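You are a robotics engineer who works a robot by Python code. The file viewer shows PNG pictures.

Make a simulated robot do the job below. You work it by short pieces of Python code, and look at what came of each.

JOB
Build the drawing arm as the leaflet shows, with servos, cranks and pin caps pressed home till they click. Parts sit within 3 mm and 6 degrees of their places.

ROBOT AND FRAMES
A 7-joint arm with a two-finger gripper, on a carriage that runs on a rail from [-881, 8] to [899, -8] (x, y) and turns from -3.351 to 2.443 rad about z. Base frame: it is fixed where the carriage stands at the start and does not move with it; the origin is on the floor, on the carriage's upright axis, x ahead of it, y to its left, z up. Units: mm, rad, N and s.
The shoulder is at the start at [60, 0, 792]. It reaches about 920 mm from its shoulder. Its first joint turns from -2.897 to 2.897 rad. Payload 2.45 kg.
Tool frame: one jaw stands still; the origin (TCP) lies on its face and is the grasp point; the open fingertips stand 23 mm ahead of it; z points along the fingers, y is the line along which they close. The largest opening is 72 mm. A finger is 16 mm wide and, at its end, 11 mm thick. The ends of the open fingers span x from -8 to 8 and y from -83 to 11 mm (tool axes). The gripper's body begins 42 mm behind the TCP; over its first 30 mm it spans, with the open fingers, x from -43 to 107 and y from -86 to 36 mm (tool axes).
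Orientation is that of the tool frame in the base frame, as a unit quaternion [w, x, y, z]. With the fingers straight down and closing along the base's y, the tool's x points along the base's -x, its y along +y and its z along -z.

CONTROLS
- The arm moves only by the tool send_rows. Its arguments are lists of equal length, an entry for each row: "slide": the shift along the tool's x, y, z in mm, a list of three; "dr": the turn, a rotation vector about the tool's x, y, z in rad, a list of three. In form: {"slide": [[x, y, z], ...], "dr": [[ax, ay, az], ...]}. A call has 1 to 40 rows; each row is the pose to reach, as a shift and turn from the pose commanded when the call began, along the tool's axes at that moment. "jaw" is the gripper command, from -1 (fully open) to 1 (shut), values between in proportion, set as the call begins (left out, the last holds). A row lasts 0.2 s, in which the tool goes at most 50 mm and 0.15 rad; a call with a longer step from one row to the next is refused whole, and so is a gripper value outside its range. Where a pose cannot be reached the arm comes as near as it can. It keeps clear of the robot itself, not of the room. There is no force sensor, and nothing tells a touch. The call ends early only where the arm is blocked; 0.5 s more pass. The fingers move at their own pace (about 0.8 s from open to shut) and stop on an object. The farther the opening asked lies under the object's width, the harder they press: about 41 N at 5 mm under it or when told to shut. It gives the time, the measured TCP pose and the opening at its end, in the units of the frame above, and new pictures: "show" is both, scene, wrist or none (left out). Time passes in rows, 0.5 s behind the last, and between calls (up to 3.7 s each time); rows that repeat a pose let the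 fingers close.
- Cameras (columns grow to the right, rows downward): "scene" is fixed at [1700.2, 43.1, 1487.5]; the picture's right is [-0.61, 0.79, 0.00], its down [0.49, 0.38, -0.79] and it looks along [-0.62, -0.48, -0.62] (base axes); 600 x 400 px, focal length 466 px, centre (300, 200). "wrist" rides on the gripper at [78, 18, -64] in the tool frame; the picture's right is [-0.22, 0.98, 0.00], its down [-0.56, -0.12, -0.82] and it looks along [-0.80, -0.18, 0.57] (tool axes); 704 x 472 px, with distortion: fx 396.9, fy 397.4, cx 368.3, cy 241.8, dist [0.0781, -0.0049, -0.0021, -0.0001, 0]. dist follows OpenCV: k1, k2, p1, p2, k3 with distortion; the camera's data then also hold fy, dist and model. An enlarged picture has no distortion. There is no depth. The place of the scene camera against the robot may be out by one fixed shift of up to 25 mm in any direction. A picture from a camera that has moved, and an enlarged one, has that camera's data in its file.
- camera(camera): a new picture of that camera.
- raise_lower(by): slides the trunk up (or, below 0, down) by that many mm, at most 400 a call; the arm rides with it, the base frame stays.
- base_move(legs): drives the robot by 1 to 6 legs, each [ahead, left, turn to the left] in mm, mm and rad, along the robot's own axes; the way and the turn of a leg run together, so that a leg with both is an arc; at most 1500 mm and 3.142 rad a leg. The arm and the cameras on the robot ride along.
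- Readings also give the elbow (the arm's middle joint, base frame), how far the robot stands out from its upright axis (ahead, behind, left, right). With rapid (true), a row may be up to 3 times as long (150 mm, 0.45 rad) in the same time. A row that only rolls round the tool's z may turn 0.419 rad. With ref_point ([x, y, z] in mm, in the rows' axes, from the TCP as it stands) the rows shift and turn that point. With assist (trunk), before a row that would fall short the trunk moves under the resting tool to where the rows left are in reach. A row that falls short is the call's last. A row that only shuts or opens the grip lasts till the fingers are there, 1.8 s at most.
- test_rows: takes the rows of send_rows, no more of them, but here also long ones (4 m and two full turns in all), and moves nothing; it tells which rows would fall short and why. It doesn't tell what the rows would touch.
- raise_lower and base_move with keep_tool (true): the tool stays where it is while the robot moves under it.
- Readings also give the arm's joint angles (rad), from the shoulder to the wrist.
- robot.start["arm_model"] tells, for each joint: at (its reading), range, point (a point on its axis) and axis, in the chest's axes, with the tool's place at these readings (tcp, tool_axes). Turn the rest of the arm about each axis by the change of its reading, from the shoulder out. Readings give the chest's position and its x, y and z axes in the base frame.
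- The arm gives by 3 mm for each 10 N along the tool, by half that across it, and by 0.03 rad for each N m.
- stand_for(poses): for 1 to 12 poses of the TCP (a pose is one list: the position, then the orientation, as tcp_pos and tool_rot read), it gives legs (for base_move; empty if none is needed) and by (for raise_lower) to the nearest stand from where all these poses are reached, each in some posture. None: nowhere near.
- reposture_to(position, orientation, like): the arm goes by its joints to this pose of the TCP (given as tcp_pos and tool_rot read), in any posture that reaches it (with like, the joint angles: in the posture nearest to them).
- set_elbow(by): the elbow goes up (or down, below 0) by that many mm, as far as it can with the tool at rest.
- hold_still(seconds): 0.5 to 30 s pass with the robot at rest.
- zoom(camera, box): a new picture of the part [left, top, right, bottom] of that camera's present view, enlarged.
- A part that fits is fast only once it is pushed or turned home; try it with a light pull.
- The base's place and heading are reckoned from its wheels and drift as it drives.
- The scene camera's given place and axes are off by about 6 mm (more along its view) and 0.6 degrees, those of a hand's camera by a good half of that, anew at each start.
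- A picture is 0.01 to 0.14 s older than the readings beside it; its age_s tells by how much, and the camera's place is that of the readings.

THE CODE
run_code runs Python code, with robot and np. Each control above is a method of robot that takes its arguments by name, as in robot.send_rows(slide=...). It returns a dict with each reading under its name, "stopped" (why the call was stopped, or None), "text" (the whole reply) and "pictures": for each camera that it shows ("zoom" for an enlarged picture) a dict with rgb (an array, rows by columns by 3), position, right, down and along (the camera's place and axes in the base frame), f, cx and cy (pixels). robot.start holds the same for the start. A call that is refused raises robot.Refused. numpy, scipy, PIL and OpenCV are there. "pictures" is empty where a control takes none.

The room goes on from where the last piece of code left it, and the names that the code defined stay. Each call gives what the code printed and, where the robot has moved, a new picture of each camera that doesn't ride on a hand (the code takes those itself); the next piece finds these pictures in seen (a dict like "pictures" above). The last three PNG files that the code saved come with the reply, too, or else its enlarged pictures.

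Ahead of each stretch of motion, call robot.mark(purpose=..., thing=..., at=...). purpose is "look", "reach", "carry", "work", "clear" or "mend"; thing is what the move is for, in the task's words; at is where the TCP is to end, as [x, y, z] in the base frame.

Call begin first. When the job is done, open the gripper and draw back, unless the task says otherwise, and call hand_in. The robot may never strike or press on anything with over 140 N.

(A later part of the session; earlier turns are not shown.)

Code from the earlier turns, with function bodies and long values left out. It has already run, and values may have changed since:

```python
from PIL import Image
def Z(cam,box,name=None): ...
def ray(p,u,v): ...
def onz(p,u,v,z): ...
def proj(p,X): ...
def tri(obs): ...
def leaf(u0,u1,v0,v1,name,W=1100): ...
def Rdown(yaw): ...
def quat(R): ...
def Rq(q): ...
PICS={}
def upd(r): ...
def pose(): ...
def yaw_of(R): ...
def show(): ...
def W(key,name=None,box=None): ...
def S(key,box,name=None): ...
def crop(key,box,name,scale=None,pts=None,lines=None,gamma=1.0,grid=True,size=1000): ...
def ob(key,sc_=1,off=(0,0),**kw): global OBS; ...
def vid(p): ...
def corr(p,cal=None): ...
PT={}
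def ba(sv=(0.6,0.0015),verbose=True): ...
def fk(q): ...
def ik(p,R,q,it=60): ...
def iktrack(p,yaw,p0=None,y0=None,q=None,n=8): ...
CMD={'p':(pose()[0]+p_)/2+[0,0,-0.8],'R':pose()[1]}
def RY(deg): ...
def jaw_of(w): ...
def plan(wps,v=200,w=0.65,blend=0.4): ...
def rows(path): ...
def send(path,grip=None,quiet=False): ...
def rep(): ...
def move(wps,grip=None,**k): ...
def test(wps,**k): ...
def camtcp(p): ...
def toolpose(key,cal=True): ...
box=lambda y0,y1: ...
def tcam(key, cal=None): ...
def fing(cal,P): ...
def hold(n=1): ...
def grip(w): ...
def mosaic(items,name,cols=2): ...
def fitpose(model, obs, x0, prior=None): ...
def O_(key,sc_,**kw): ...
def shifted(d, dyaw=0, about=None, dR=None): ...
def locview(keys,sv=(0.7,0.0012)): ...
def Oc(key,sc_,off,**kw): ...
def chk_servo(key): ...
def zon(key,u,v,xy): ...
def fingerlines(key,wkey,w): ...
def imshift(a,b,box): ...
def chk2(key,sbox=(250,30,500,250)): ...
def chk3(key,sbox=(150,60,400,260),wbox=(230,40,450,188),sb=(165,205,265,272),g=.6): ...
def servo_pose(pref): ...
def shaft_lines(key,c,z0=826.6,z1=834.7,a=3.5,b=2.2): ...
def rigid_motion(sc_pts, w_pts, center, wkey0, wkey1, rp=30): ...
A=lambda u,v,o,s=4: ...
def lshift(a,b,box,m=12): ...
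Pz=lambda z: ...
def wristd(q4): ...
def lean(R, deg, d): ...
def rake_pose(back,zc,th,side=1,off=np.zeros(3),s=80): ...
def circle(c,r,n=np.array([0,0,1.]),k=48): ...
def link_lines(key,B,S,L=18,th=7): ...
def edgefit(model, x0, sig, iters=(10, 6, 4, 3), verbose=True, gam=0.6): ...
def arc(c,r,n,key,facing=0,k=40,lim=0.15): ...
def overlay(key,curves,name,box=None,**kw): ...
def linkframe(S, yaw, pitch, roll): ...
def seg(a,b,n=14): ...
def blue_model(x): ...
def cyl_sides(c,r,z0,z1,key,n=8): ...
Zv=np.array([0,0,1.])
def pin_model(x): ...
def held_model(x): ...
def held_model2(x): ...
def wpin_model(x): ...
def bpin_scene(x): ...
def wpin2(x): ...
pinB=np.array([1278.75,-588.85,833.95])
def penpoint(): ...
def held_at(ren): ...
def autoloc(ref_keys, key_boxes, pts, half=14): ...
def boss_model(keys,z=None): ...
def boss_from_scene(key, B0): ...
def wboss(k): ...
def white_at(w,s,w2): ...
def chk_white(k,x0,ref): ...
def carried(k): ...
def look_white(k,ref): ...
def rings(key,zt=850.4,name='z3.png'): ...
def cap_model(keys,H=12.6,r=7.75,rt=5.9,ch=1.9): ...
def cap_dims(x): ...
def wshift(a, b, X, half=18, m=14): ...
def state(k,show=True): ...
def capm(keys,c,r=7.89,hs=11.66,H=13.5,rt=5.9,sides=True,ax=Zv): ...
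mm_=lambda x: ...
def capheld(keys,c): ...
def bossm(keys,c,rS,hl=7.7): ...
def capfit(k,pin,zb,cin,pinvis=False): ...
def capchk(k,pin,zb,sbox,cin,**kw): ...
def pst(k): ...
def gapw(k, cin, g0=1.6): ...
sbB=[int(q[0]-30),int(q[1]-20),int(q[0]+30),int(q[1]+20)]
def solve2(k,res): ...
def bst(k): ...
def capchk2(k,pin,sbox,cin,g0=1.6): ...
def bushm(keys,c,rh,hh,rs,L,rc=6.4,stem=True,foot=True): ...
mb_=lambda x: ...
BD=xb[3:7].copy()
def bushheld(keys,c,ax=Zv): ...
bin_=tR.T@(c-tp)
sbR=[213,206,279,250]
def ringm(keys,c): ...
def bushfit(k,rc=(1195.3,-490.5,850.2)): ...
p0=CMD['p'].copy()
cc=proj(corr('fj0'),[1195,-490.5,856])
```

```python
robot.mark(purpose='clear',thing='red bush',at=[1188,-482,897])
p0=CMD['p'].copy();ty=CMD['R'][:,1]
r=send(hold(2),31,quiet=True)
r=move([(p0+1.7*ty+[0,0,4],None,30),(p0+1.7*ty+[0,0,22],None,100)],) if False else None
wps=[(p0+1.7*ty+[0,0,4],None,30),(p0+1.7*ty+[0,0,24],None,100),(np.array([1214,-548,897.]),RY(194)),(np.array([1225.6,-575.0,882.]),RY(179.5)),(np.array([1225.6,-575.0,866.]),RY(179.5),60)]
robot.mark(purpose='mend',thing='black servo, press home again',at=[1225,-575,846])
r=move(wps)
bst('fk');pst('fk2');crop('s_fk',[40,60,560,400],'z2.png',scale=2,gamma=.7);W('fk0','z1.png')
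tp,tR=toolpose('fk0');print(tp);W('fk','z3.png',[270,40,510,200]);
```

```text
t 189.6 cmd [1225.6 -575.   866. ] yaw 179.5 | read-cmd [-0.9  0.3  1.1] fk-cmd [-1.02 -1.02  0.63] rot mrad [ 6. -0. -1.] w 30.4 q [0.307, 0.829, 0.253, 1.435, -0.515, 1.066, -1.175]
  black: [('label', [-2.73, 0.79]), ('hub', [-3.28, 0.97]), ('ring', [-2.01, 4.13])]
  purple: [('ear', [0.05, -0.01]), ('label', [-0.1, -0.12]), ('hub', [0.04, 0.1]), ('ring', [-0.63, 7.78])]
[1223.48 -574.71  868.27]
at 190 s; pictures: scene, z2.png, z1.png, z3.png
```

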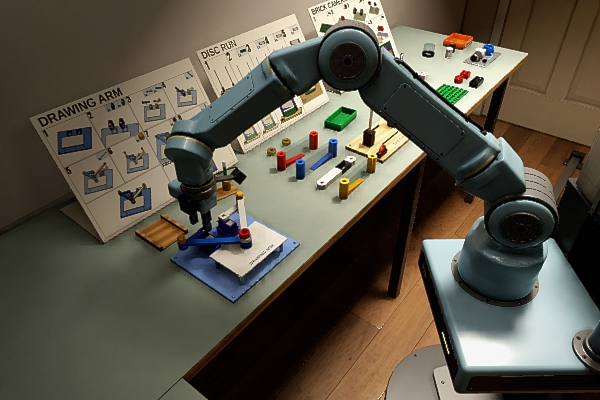

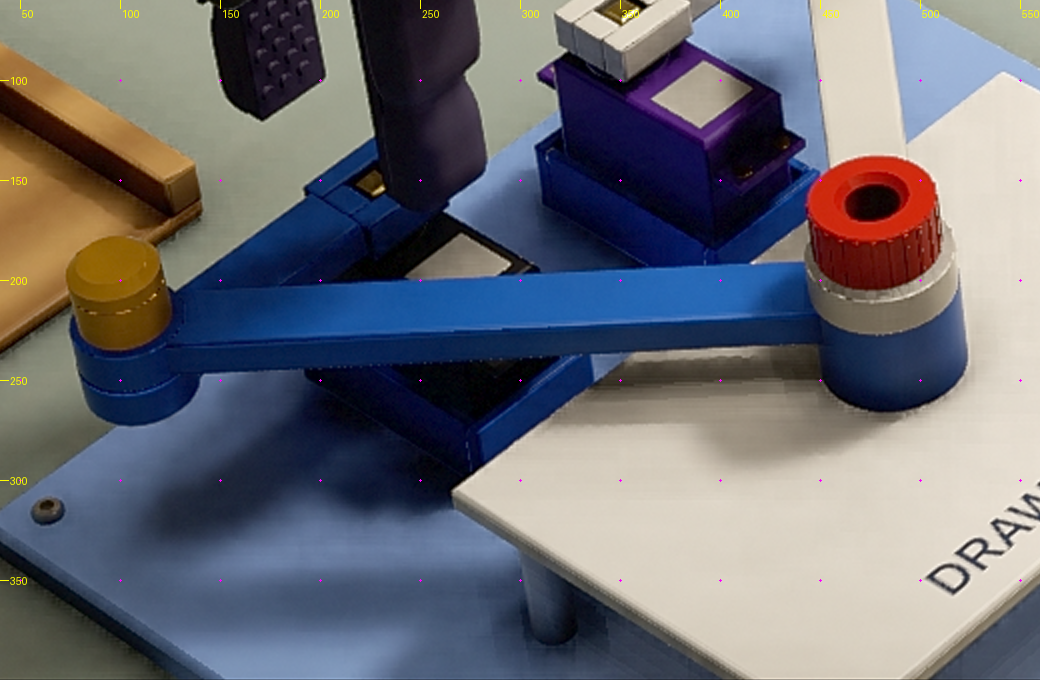

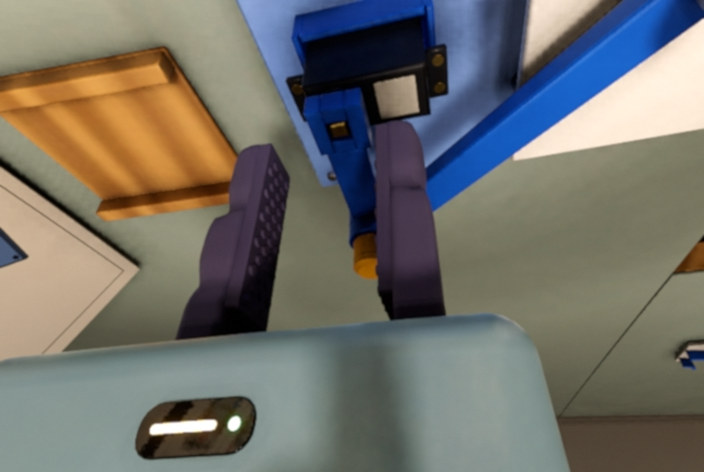

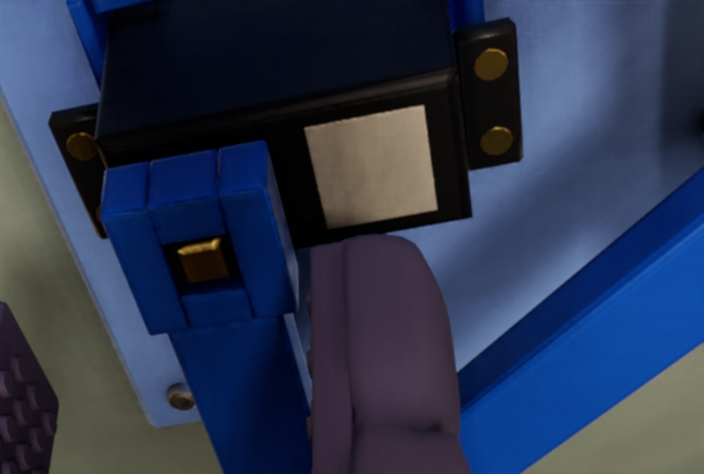

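```python
tp,tR=toolpose('fk')
for nm,(u,v),z in(('hub a',(265,142),835),('hub b',(298,312),834.5),('label a',(305,127),824.3),('label b',(424,105),824.3),('label c',(437,209),824),('label d',(328,228),824),('link',(460,375),842),('link2',(700,215),842)):
    X=onz(corr('fk'),u,v,z);print(nm,X.round(1),(tR.T@(X-tp)).round(1))
```

```text
hub a [1210.  -576.5  835. ] [13.6 -2.2 33.2]
hub b [1232.8 -578.1  834.5] [-9.2 -3.7 33.8]
label a [1216.3 -573.6  824.3] [ 7.3  0.6 44. ]
label b [1216.5 -560.7  824.3] [ 7.1 13.5 44.1]
label c [1230.3 -560.9  824. ] [-6.7 13.4 44.4]
label d [1230.1 -573.8  824. ] [-6.6  0.5 44.3]
link [1239.5 -560.8  842. ] [-15.8  13.8  26.4]
link2 [1222.8 -535.5  842. ] [ 1.  39.  26.6]
at 190 s; pictures: none, as the robot has not moved
```

```python
r=move([(np.array([1225.4,-574.4,850.]),None,50),(np.array([1224.2,-574.4,838.]),None,18)])
S('s_fl',[165,205,265,272]);crop('s_fl',[40,60,560,400],'z2.png',scale=2,gamma=.7)
print('cap2',wshift('s_fk','s_fl',[*pinB[:2],850],22),'hub',wshift('s_poL','s_fl',PT['KS']+[12,0,0],14),'crank',wshift('s_poL','s_fl',[1279,-580,832],16))
W('fl','z1.png',[270,40,510,200]);
```

```text
t 191.0 cmd [1224.2 -574.4  838. ] yaw 179.5 | read-cmd [ 0.3 -1.  10.6] fk-cmd [-0.18 -1.21  7.74] rot mrad [ 6. -2.  1.] w 30.4 q [0.305, 0.857, 0.248, 1.45, -0.51, 1.014, -1.15]
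cap2 (array([ 4.26, -4.04]), 0.82) hub (array([0.02, 0.55]), 0.64) crank (array([0.13, 0.05]), 0.97)
at 191 s; pictures: scene, z2.png, z1.png
```

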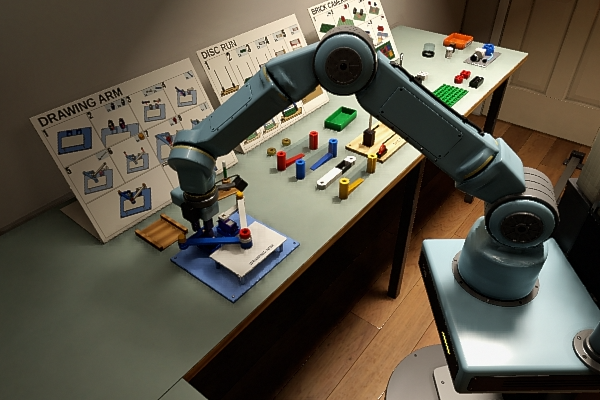

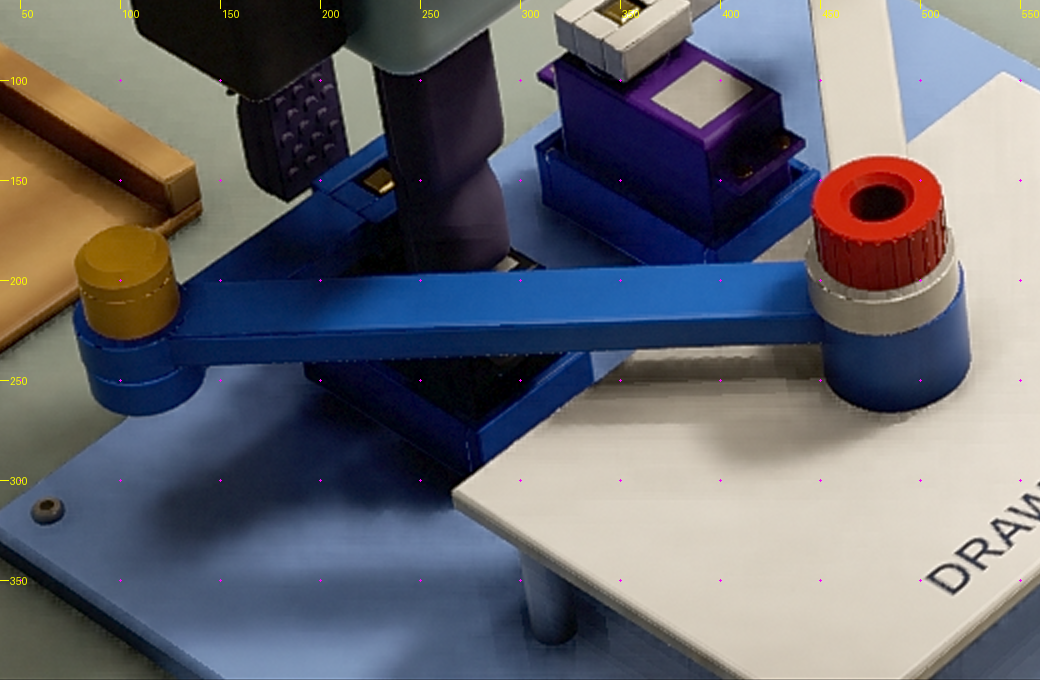

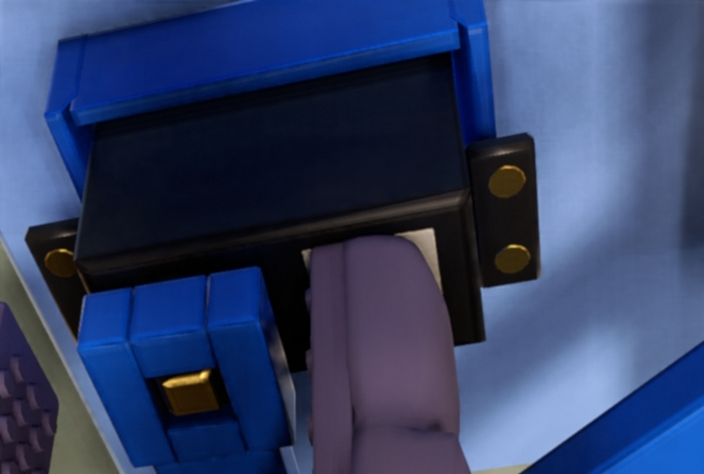

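```python
for k in ['s_pen','s_pen2','o2d','o2','o2e','o2f','ea0','ca0','vh0']:
    p=PICS[k];print(k,p['rgb'].shape,proj(corr(k),[[1044,-702,870],[1044,-702,815]]).round(0).tolist())
Image.fromarray(PICS['s_pen']['rgb']).save('z1.png');Image.fromarray(PICS['s_pen2']['rgb']).save('z2.png');Image.fromarray(PICS['o2d']['rgb']).save('z3.png')
```

```text
s_pen (400, 600, 3) [[261.0, 37.0], [274.0, 146.0]]
s_pen2 (400, 600, 3) [[261.0, 67.0], [274.0, 176.0]]
o2d (474, 704, 3) [[223.0, 368.0], [276.0, 251.0]]
o2 (472, 704, 3) [[98.0, 256.0], [120.0, 209.0]]
o2e (474, 704, 3) [[-1857.0, 273.0], [-1736.0, 1.0]]
o2f (474, 704, 3) [[201.0, 1488.0], [325.0, 1210.0]]
ea0 (472, 704, 3) [[349.0, 416.0], [352.0, 293.0]]
ca0 (472, 704, 3) [[2813.0, 370.0], [-1148.0, -215.0]]
vh0 (472, 704, 3) [[3622320.0, 5920569.0], [-133.0, -948.0]]
at 191 s; pictures: z1.png, z2.png, z3.png
```

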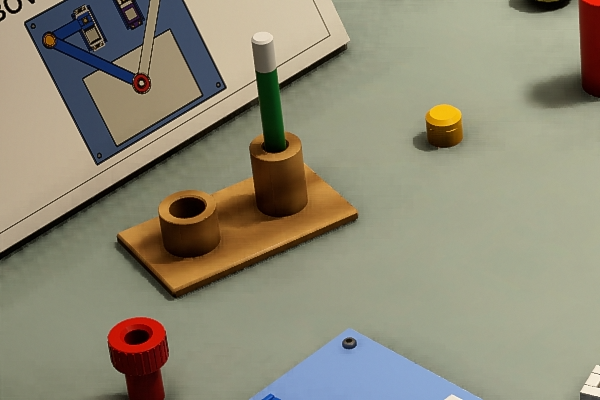

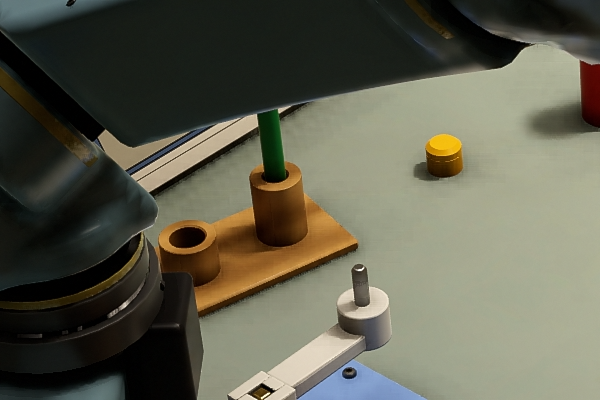

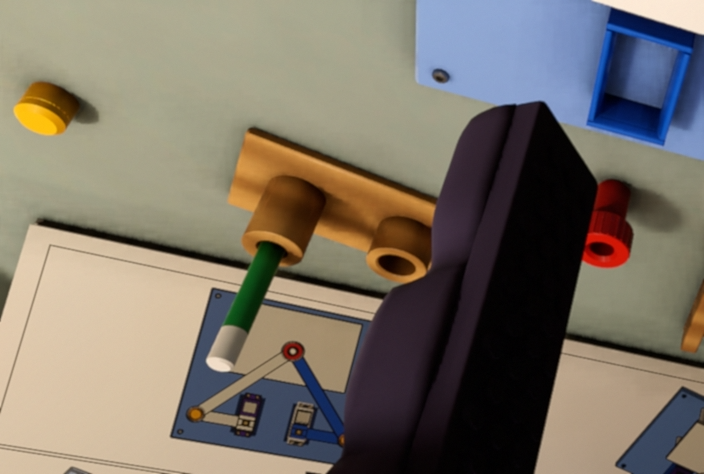

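```python
top,e=tri([(corr('s_pen'),262.5,37.5),(corr('o2d'),220,364)]);print('top',top,e)
def penm(keys,T,d,r=4.5,s0=3,s1=50,topc=True):
    o=[];d=np.array([d[0],d[1],1.]);d/=np.linalg.norm(d)
    for k in keys:
        v=corr(k)['position']-T;v-=d*(v@d);D=np.linalg.norm(v);a=v/D;b=np.cross(d,a)
        for sg in(1,-1):
            p=T+r*(a*r/D+sg*b*np.sqrt(1-(r/D)**2));o.append((k,seg(p-d*s0,p-d*s1,24)))
        if topc: o.append((k,arc(T,r-.4,d,k,-1)))
    return o
ks=['s_pen','o2d'];mp=lambda x:penm(ks,x[:3],x[3:5],x[5])
xp=edgefit(mp,[*top,0,0,4.5],[2,2,2,.05,.05,.5],iters=(20,12,8,4,3))
print('lean',xp[3:5]*1000)
overlay('s_pen',mp(xp),'z1.png',[220,20,320,170],scale=6,grid=False);overlay('o2d',mp(xp),'z2.png',[190,220,310,390],scale=5,grid=False)
sc=corr(seen['scene']|{'cam':'scene'})
A=onz(sc,105,243,780.5);B=onz(sc,238,165,780.5);print('leaflet foot',A,B)
u=(B-A)/np.linalg.norm(B-A)
for (uu,vv),F in(((28,119),A),((190,58),B)):
    o_,d_=ray(sc,uu,vv);s=((F-o_)@u)/(d_@u);print('top corner',o_+s*d_)
```

```text
top [1042.2 -702.9  868.4] [0.1, 0.1]
fit [1042.32 -703.1   869.2     0.      0.      4.27] med res mm 0.11 n 135
lean [2.52 3.87]
leaflet foot [1350.97 -780.69  780.5 ] [ 941.92 -760.54  780.5 ]
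top corner [1342.26 -957.46 1030.27]
top corner [ 934.78 -905.58 1048.07]
at 191 s; pictures: z1.png, z2.png
```

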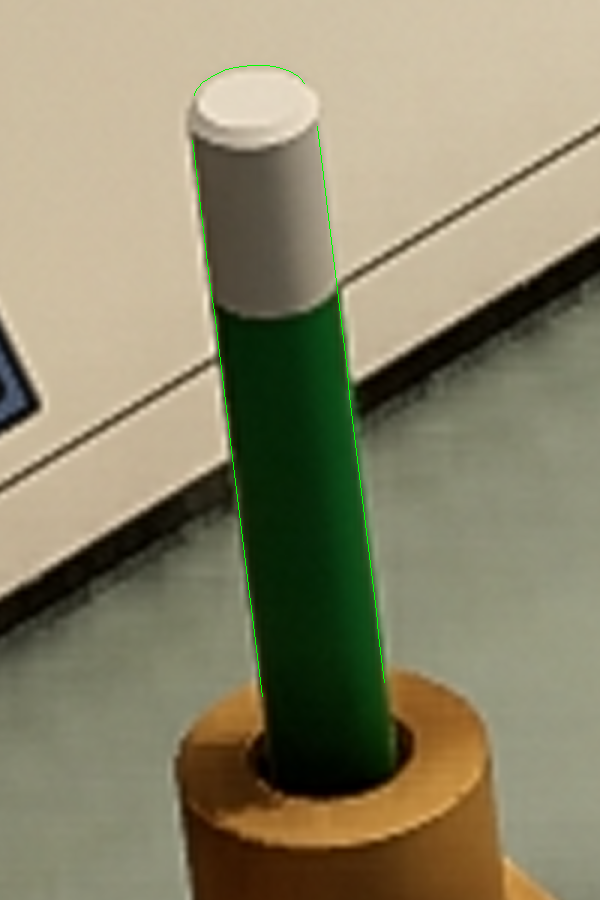

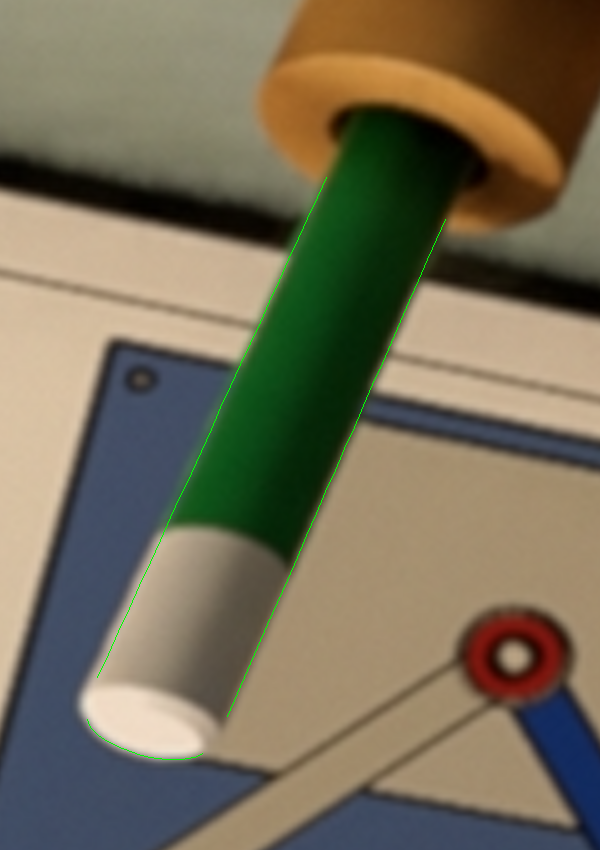

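```python
PEN=np.array([1042.3,-703.1,869.0]);R2=RY(228)
pre=PEN+9.5*R2[:,1]+[1.2,0,0];pre[2]=897
p0=CMD['p'].copy()
wps=[(p0+[0,0,12],None,40),(p0+[0,0,58],None,120),(np.array([1140,-630,908.]),RY(200)),(pre+[8,4,10],R2),(pre,R2,60)]
robot.mark(purpose='reach',thing='green pen',at=[1039,-700,858])
r=move(wps[:2]) if False else move(wps,grip=None)
bst('ga1');pst('ga2');crop('s_ga1',[40,60,560,400],'z2.png',scale=2,gamma=.7)
W('ga0','z3.png');c=proj(corr('ga0'),PEN-[0,0,22]);W('ga',None,[int(c[0]-150),int(c[1]-100),int(c[0]+150),int(c[1]+100)]);S('s_ga',[195,150,261,194])
ks=['ga','s_ga'];mp=lambda x:penm(ks,x[:3],x[3:5],x[5])
for k in ks:
    x=edgefit(lambda x:penm([k],x[:3],[0,0],4.4),PEN,[2,2,.05],iters=(20,12,8,4,3));tp,tR=toolpose('ga');print(k,'in tool',tR.T@(x-tp))
    if k=='ga': overlay('ga',penm([k],x,[0,0],4.4),'z1.png',[200,0,500,474],scale=2,grid=False,gamma=.7)
```

```text
t 194.2 cmd [1036.44 -696.74  897.  ] yaw -132.0 | read-cmd [-1.94 -1.76 -0.3 ] fk-cmd [-2.94 -0.97 -1.  ] rot mrad [ 4. -0.  1.] w 30.4 q [0.7, 0.944, 0.398, 1.124, -0.731, 1.349, -2.428]
  black: [('label', [-0.09, 0.07]), ('hub', [-0.08, -0.08]), ('ring', [0.06, 4.47])]
  purple: [('ear', [0.13, -0.21]), ('label', [0.03, 0.02]), ('hub', [-0.13, 0.03]), ('ring', [4.79, 7.91])]
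fit [1041.9  -701.42  869.  ] med res mm 0.04 n 67
ga in tool [-2.28 -9.53 28.53]
fit [1042.74 -702.55  869.  ] med res mm 0.07 n 68
s_ga in tool [ -2.   -10.91  28.52]
at 194 s; pictures: scene, z2.png, z3.png, z1.png
```

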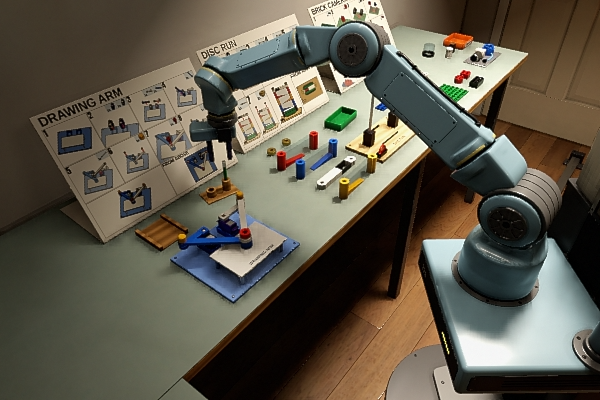

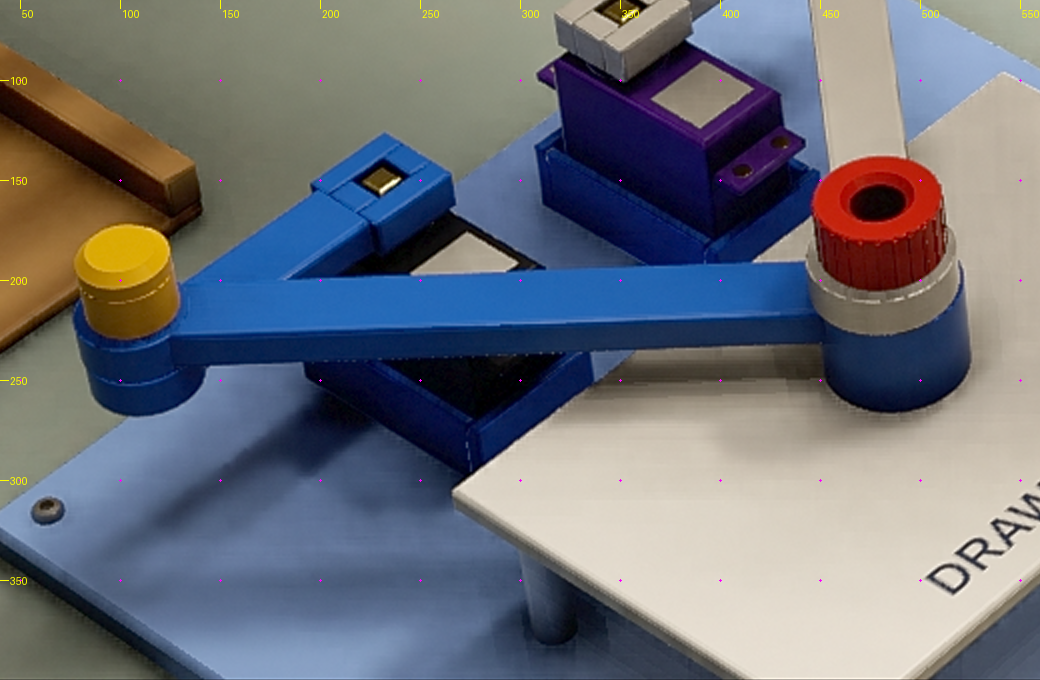

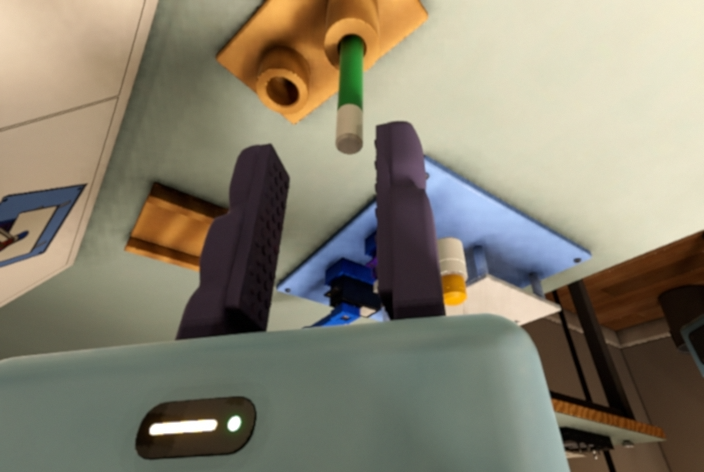

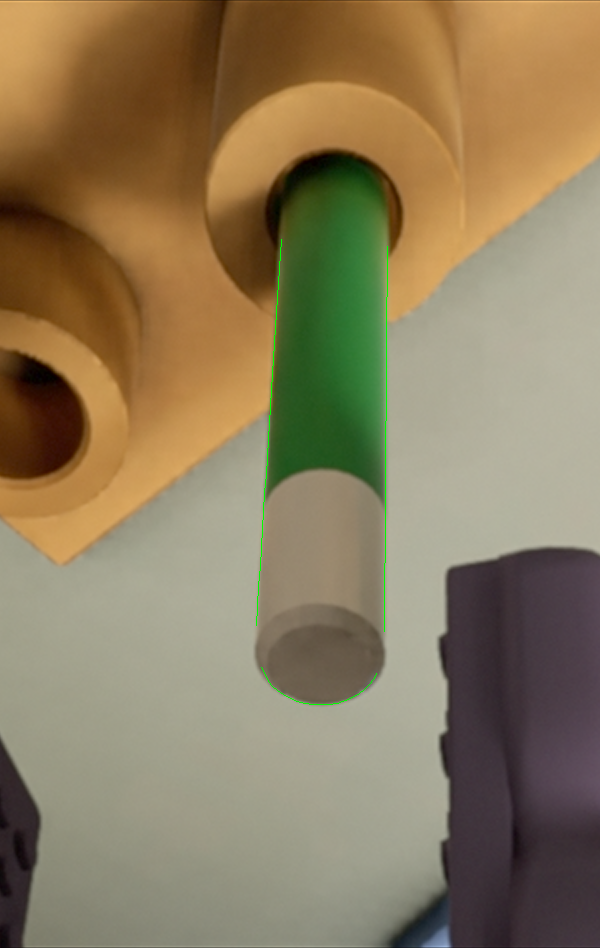

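```python
ty=CMD['R'][:,1];tx=CMD['R'][:,0]
g=CMD['p']-4.8*ty-2.1*tx;g[2]=858.5
r=move([(g+2*ty+[0,0,26],None,70),(g,None,60)],grip=20)
W('gb0');W('gb','z1.png',[215,0,515,200]);tp,tR=toolpose('gb')
x=edgefit(lambda x:penm(['gb'],x[:3],[0,0],4.4,s0=20,s1=52,topc=False),tp+tR@[0,-4.8,-10],[.3,2,.05],iters=(20,12,8,4,3));print(tR.T@(x-tp))
r=grip(3)
W('gg0','z2.png');S('s_gg',[195,150,261,194],'z3.png');
```

```text
t 195.7 cmd [1041.41 -698.39  858.5 ] yaw -132.0 | read-cmd [-1.11 -0.61 -0.1 ] fk-cmd [-1.93 -0.66 -0.8 ] rot mrad [ 6.  1. -2.] w 19.7 q [0.689, 0.995, 0.391, 1.141, -0.723, 1.269, -2.377]
fit [1045.39 -700.45  868.95] med res mm 0.03 n 43
[-3.63 -5.36 -9.99]
t 200.9 cmd [1041.41 -698.39  858.5 ] yaw -132.0 | read-cmd [-1.21 -0.61  0.1 ] fk-cmd [-1.92 -0.98 -0.81] rot mrad [ 6.  1. -2.] w 8.0 q [0.689, 0.995, 0.391, 1.141, -0.723, 1.267, -2.377]
at 201 s; pictures: scene, z1.png, z2.png, z3.png
```

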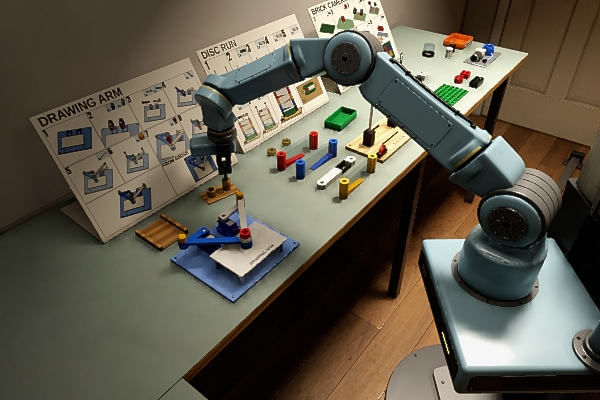

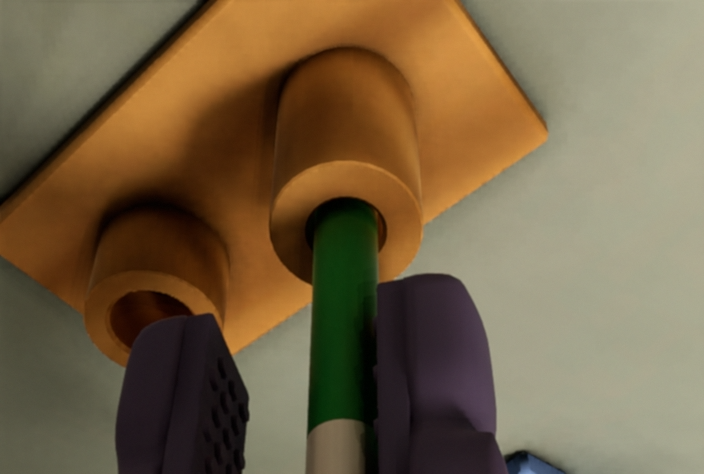

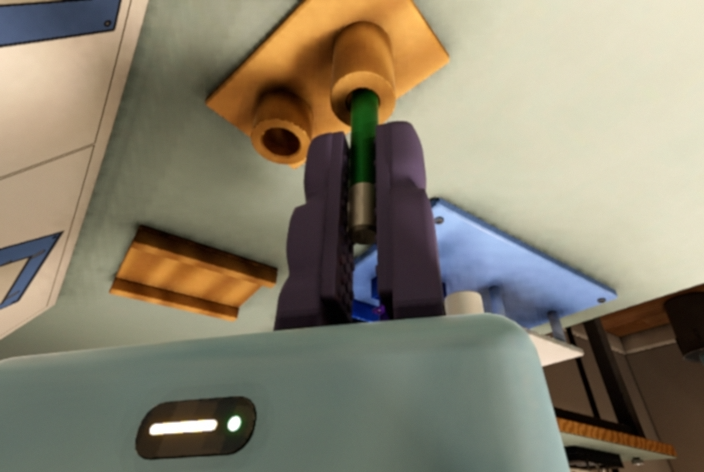

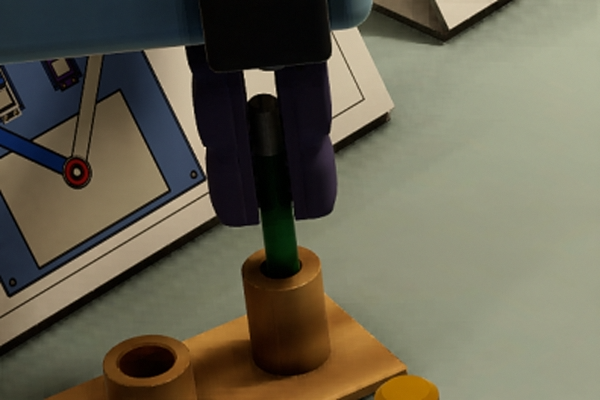

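```python
S('s_gr',[215,214,275,254])
def bushtop(keys,c,hole=True,low=True):
    rh,hh,rs,L=BD;o=[]
    for k in keys:
        o+=[(k,arc(c,rh,Zv,k,1)),(k,arc(c,rh,Zv,k,-1))]+cyl_sides(c,rh,c[2]-hh+1,c[2]-1,k)
        if low:o+=[(k,arc(c-Zv*hh,rh,Zv,k,1))]
    return o
bt=edgefit(lambda x:bushtop(['s_gr'],x),[1194.8,-489.8,861.7],[2,2,.05],iters=(20,12,8,4,3))
overlay('s_gr',bushtop(['s_gr'],bt),'z1.png',[200,100,400,320],scale=4,grid=False,gamma=.7)
hp=np.array([bt[0],bt[1],0])-R2@[0,-3.7,0]+[0.9,0,0];hp[2]=944.;print(hp)
p0=CMD['p'].copy()
wps=[(p0+[0,0,20],None,50),(p0+[0,0,52],None,100),(np.array([1075,-655,950.]),None),(np.array([1150,-545,960.]),None),(hp+[-3,-4,7],None),(hp,None,50)]
test(wps)
robot.mark(purpose='carry',thing='green pen into the bush',at=[1193,-487,898])
r=move(wps)
W('gh0','z2.png');S('s_gh',[207,190,285,242],'z3.png');print(toolpose('gh0')[0])
```

```text
fit [1194.52 -490.93  861.7 ] med res mm 0.11 n 72
[1192.67 -488.45  944.  ]
every row is in reach
t 204.0 cmd [1192.67 -488.45  944.  ] yaw -132.0 | read-cmd [0.33 0.35 1.3 ] fk-cmd [-0.96  0.2   0.15] rot mrad [ 6.  1. -2.] w 8.0 q [0.482, 0.562, 0.501, 1.758, -0.614, 1.065, -1.869]
[1192.68 -488.83  945.53]
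at 204 s; pictures: scene, z1.png, z2.png, z3.png
```

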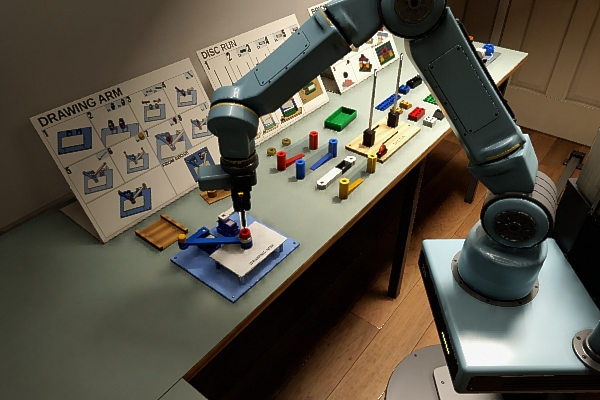

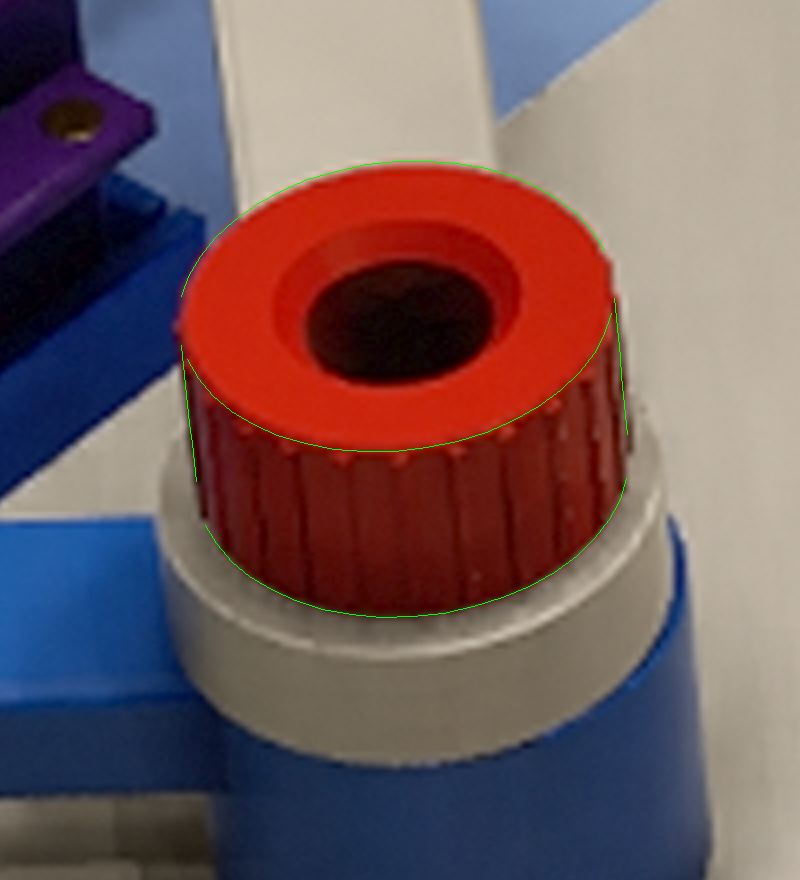

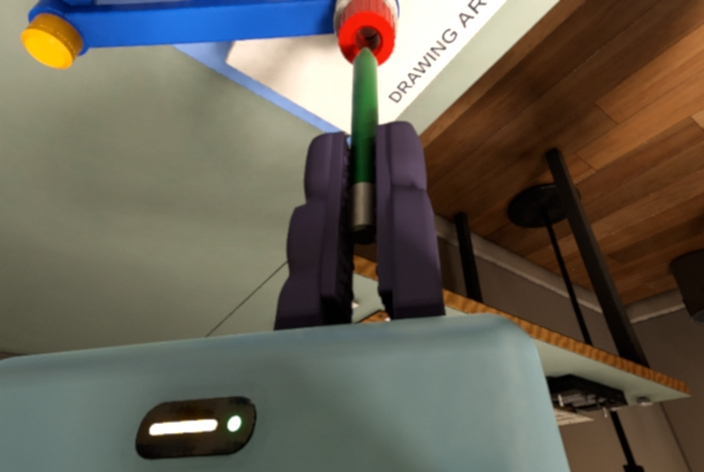

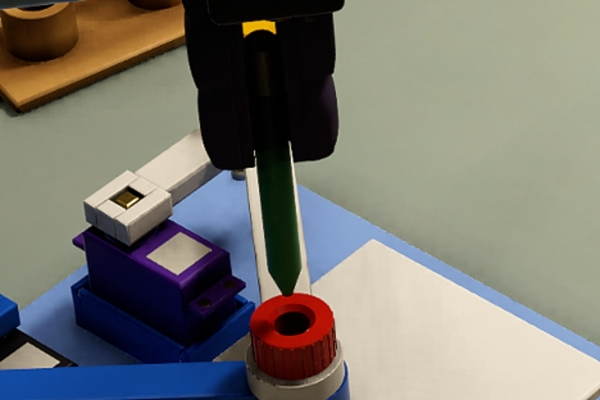

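```python
W('gh',None,[305,0,425,80]);S('s_gh2',[224,211,266,239])
crop('gh',[150,0,550,474],'z1.png',scale=2.2,gamma=.7);crop('s_gh2',[180,50,420,400],'z2.png',scale=3,gamma=.7);
```

```text
at 204 s; pictures: z1.png, z2.png
```

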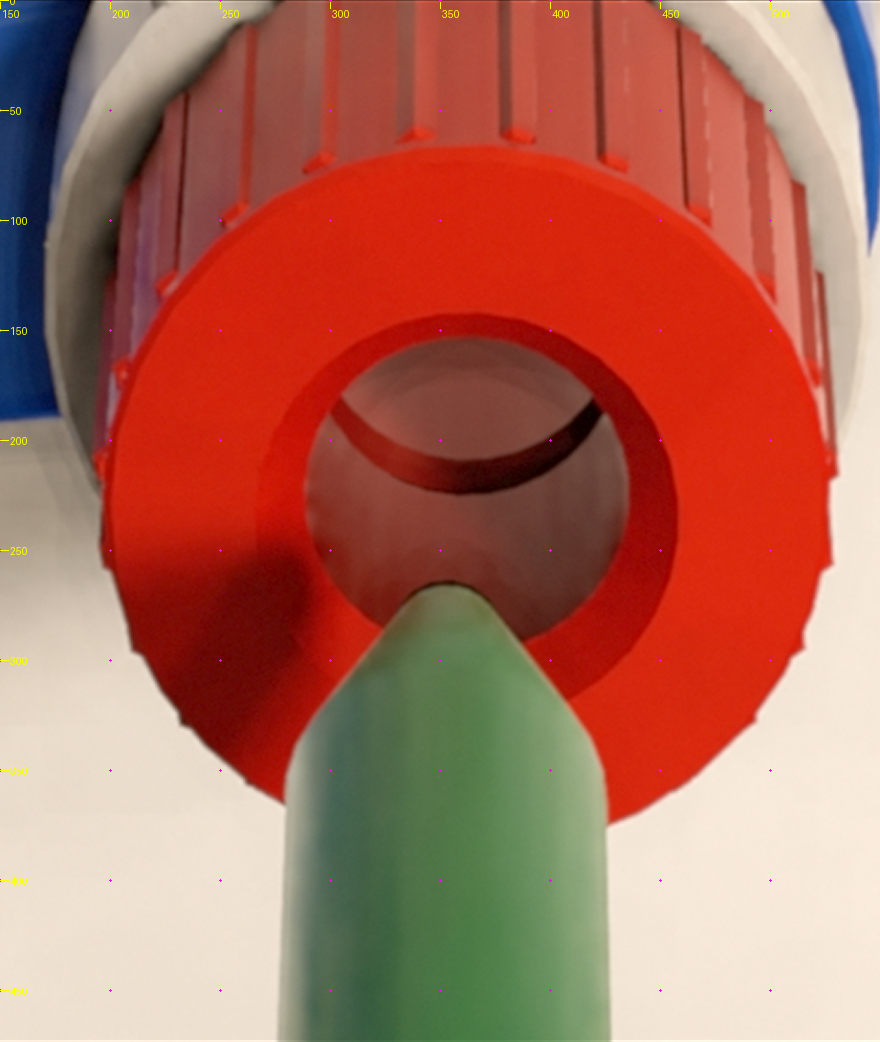

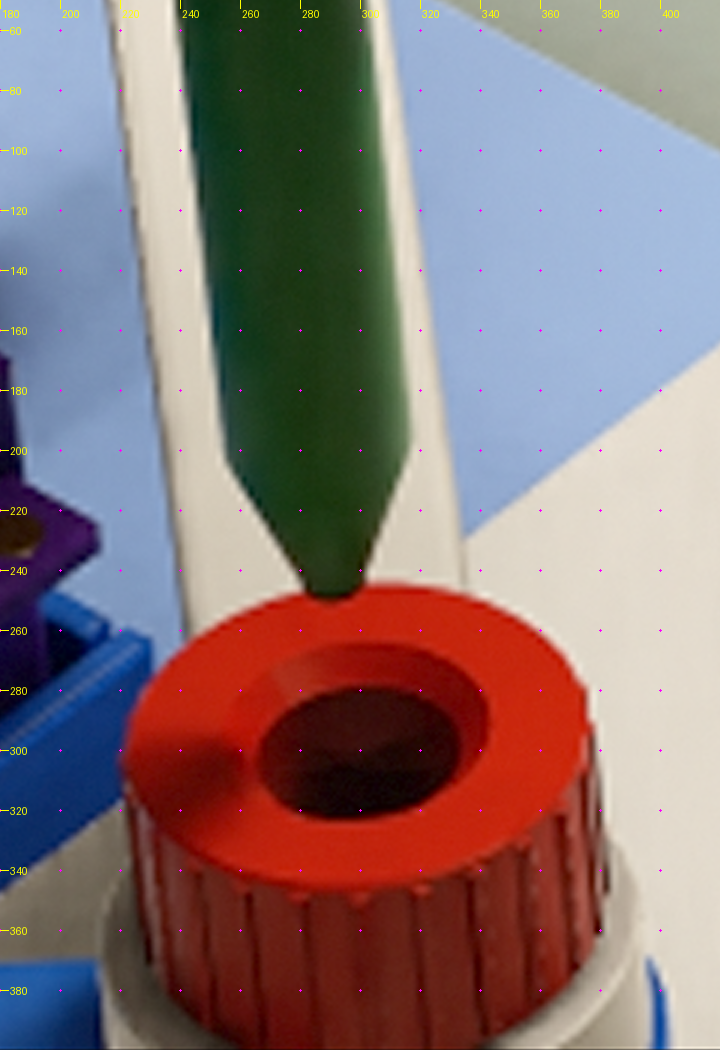

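```python
tip,e=tri([(corr('gh'),353.5,280.5),(corr('s_gh2'),290.5,244.3)]);print('tip',tip,e)
hw=edgefit(lambda x:[('gh',arc(x,11.05,Zv,'gh',1)),('gh',arc(x,6.35,Zv,'gh',1))],bt,[2,2,.05],iters=(20,12,8,4,3))
hs=edgefit(lambda x:bushtop(['s_gh2'],x,low=False),bt,[2,2,.05],iters=(20,12,8,4,3))
qw=proj(corr('gh'),hw);qs=proj(corr('s_gh2'),hs);print(qw,qs)
ho,e=tri([(corr('gh'),*qw),(corr('s_gh2'),*qs)]);print('hole',ho,e,'tip-hole',tip-ho)
tp,tR=toolpose('gh');print('tip in tool',tR.T@(tip-tp))
ks=['gh0','s_gh'];xq=edgefit(lambda x:penm(ks,np.r_[x[:2],920],x[2:4],4.4,s0=1,s1=40,topc=False),[*tip[:2],0,0],[1,1,.03,.03],iters=(12,8,4,3));print('lean mrad',xq[2:]*1000)
```

```text
tip [1194.6 -491.5  871.1] [0.1, 0.1]
fit [1196.34 -489.67  861.7 ] med res mm 0.02 n 40
fit [1194.5  -490.61  861.7 ] med res mm 0.09 n 46
[362.29 237.66] [300.48 295.53]
hole [1195.6 -489.9  862.9] [0.3, 0.3] tip-hole [-1.  -1.6  8.2]
tip in tool [ 1.03 -3.7  74.4 ]
fit [1194.88 -491.27    0.      0.  ] med res mm 0.07 n 84
lean mrad [4.77 1.31]
at 204 s; pictures: none, as the robot has not moved
```

```python
p0=CMD['p'].copy()
r=move([(p0+[0.9,1.4,-6],None,20),(p0+[0.9,1.4,-20],None,25)])
W('gi','z1.png',[290,0,440,100]);S('s_gi',[215,214,275,254],'z2.png')
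print('bush shift',wshift('s_gr','s_gi',bt+[6,6,-8],28),'blue ring',wshift('s_gr','s_gi',bt+[8,8,-36],35));bst('gi2');pst('gi3')
```

```text
t 205.8 cmd [1193.57 -487.05  924.  ] yaw -132.0 | read-cmd [-0.17  0.95  0.3 ] fk-cmd [-0.62  0.65  0.01] rot mrad [6. 1. 1.] w 8.0 q [0.471, 0.588, 0.49, 1.784, -0.616, 1.005, -1.831]
bush shift (array([-2.54,  2.18]), 0.89) blue ring (array([-2.74,  0.83]), 0.97)
  black: [('label', [-0.07, 0.07]), ('hub', [-0.16, -0.11]), ('ring', [-2.79, 7.44])]
  purple: [('ear', [0.07, -0.14]), ('label', [0.03, -0.1]), ('hub', [0.02, 0.12]), ('ring', [8.02, 13.43])]
at 206 s; pictures: scene, z1.png, z2.png
```

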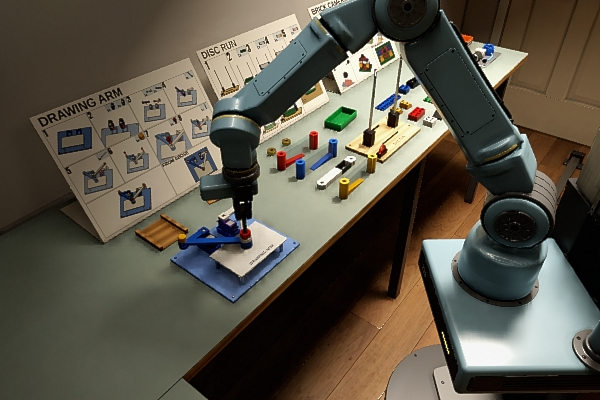

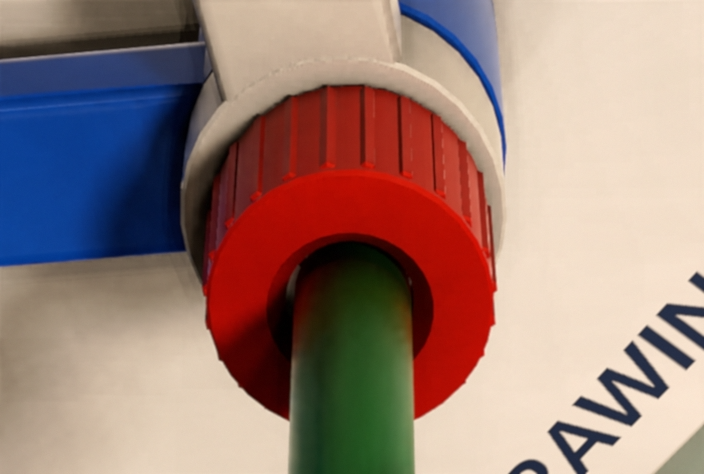

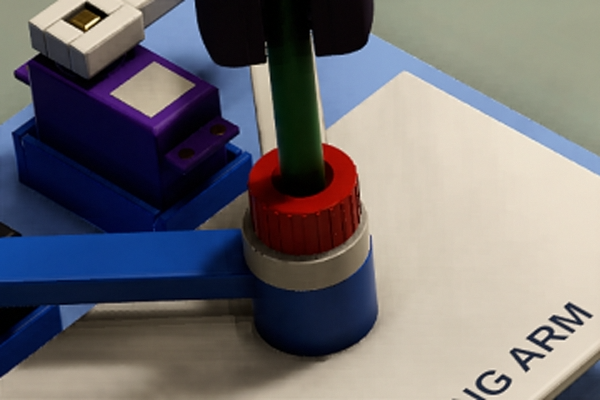

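```python
p0=CMD['p'].copy()
r=move([(p0+[-0.5,0.1,-6],None,30),(p0+[-0.5,0.1,-22],None,35),(p0+[-0.5,0.1,-27.2],None,15)])
W('gj0','z1.png');S('s_gj',[207,200,285,252],'z2.png');print(toolpose('gj0')[0]);bst('gj2');pst('gj3')
```

```text
t 207.8 cmd [1193.07 -486.95  896.8 ] yaw -132.0 | read-cmd [ 0.93 -0.45  0.9 ] fk-cmd [-1.49 -0.81 -0.07] rot mrad [ 4. -0. -2.] w 8.0 q [0.461, 0.63, 0.471, 1.806, -0.623, 0.934, -1.787]
[1192.19 -486.2   897.99]
  black: [('label', [-0.09, 0.15]), ('hub', [-0.06, -0.08]), ('ring', [-2.29, 5.94])]
  purple: [('ear', [-0.07, -0.14]), ('label', [0.03, -0.1]), ('hub', [0.03, 0.12]), ('ring', [14.0, -0.54])]
at 208 s; pictures: scene, z1.png, z2.png
```

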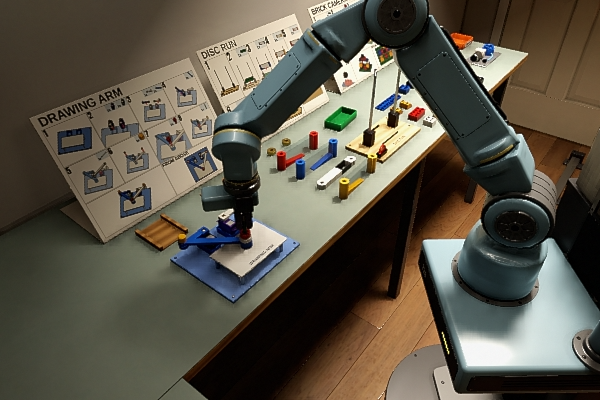

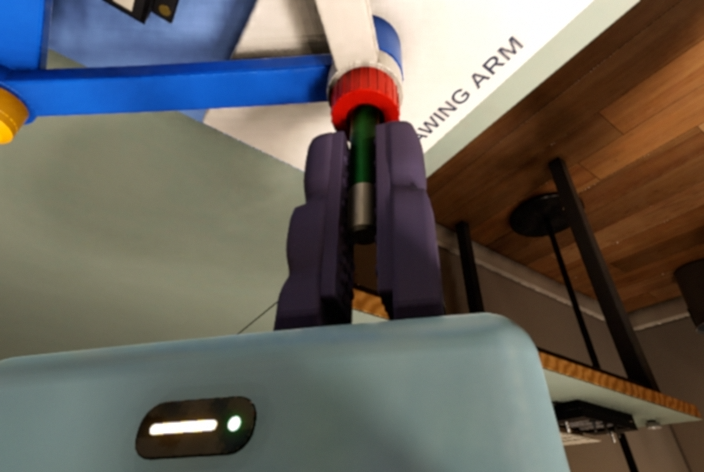

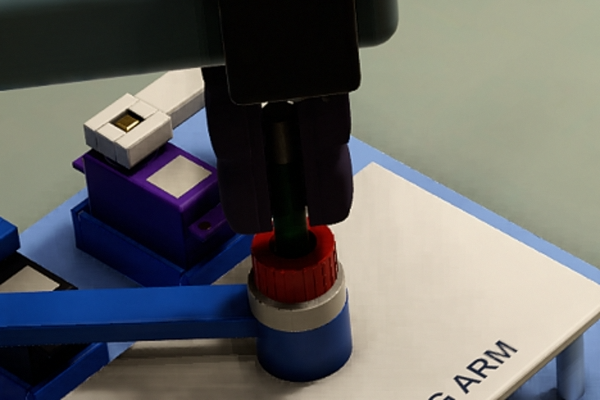

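```python
robot.mark(purpose='clear',thing='green pen',at=[1100,-440,1020])
p0=CMD['p'].copy();ty=CMD['R'][:,1]
r=send(hold(2),72,quiet=True)
r=move([(p0+4*ty+[0,0,5],None,40),(p0+6*ty+[0,0,55],None,120),(np.array([1150,-465,1000.]),None),(np.array([1100,-440,1020.]),None)])
bst('ha1');pst('ha2');S('s_ha',[160,180,310,280],'z1.png');S('s_hb',[211,175,271,215],'z2.png');S('s_hc',sbB,'z3.png');
```

```text
t 211.0 cmd [1100. -440. 1020.] yaw -132.0 | read-cmd [-1.8  0.9  1.4] fk-cmd [-1.14  0.7   1.75] rot mrad [ 4. -0.  1.] w 71.6 q [0.719, 0.267, 0.552, 1.946, -0.476, 1.145, -2.143]
  black: [('label', [-0.07, 0.05]), ('hub', [-0.03, -0.04]), ('ring', [0.07, 3.95])]
  purple: [('ear', [0.06, -0.14]), ('label', [0.01, -0.1]), ('hub', [0.02, 0.12]), ('ring', [8.05, 7.63])]
at 211 s; pictures: scene, z1.png, z2.png, z3.png
```

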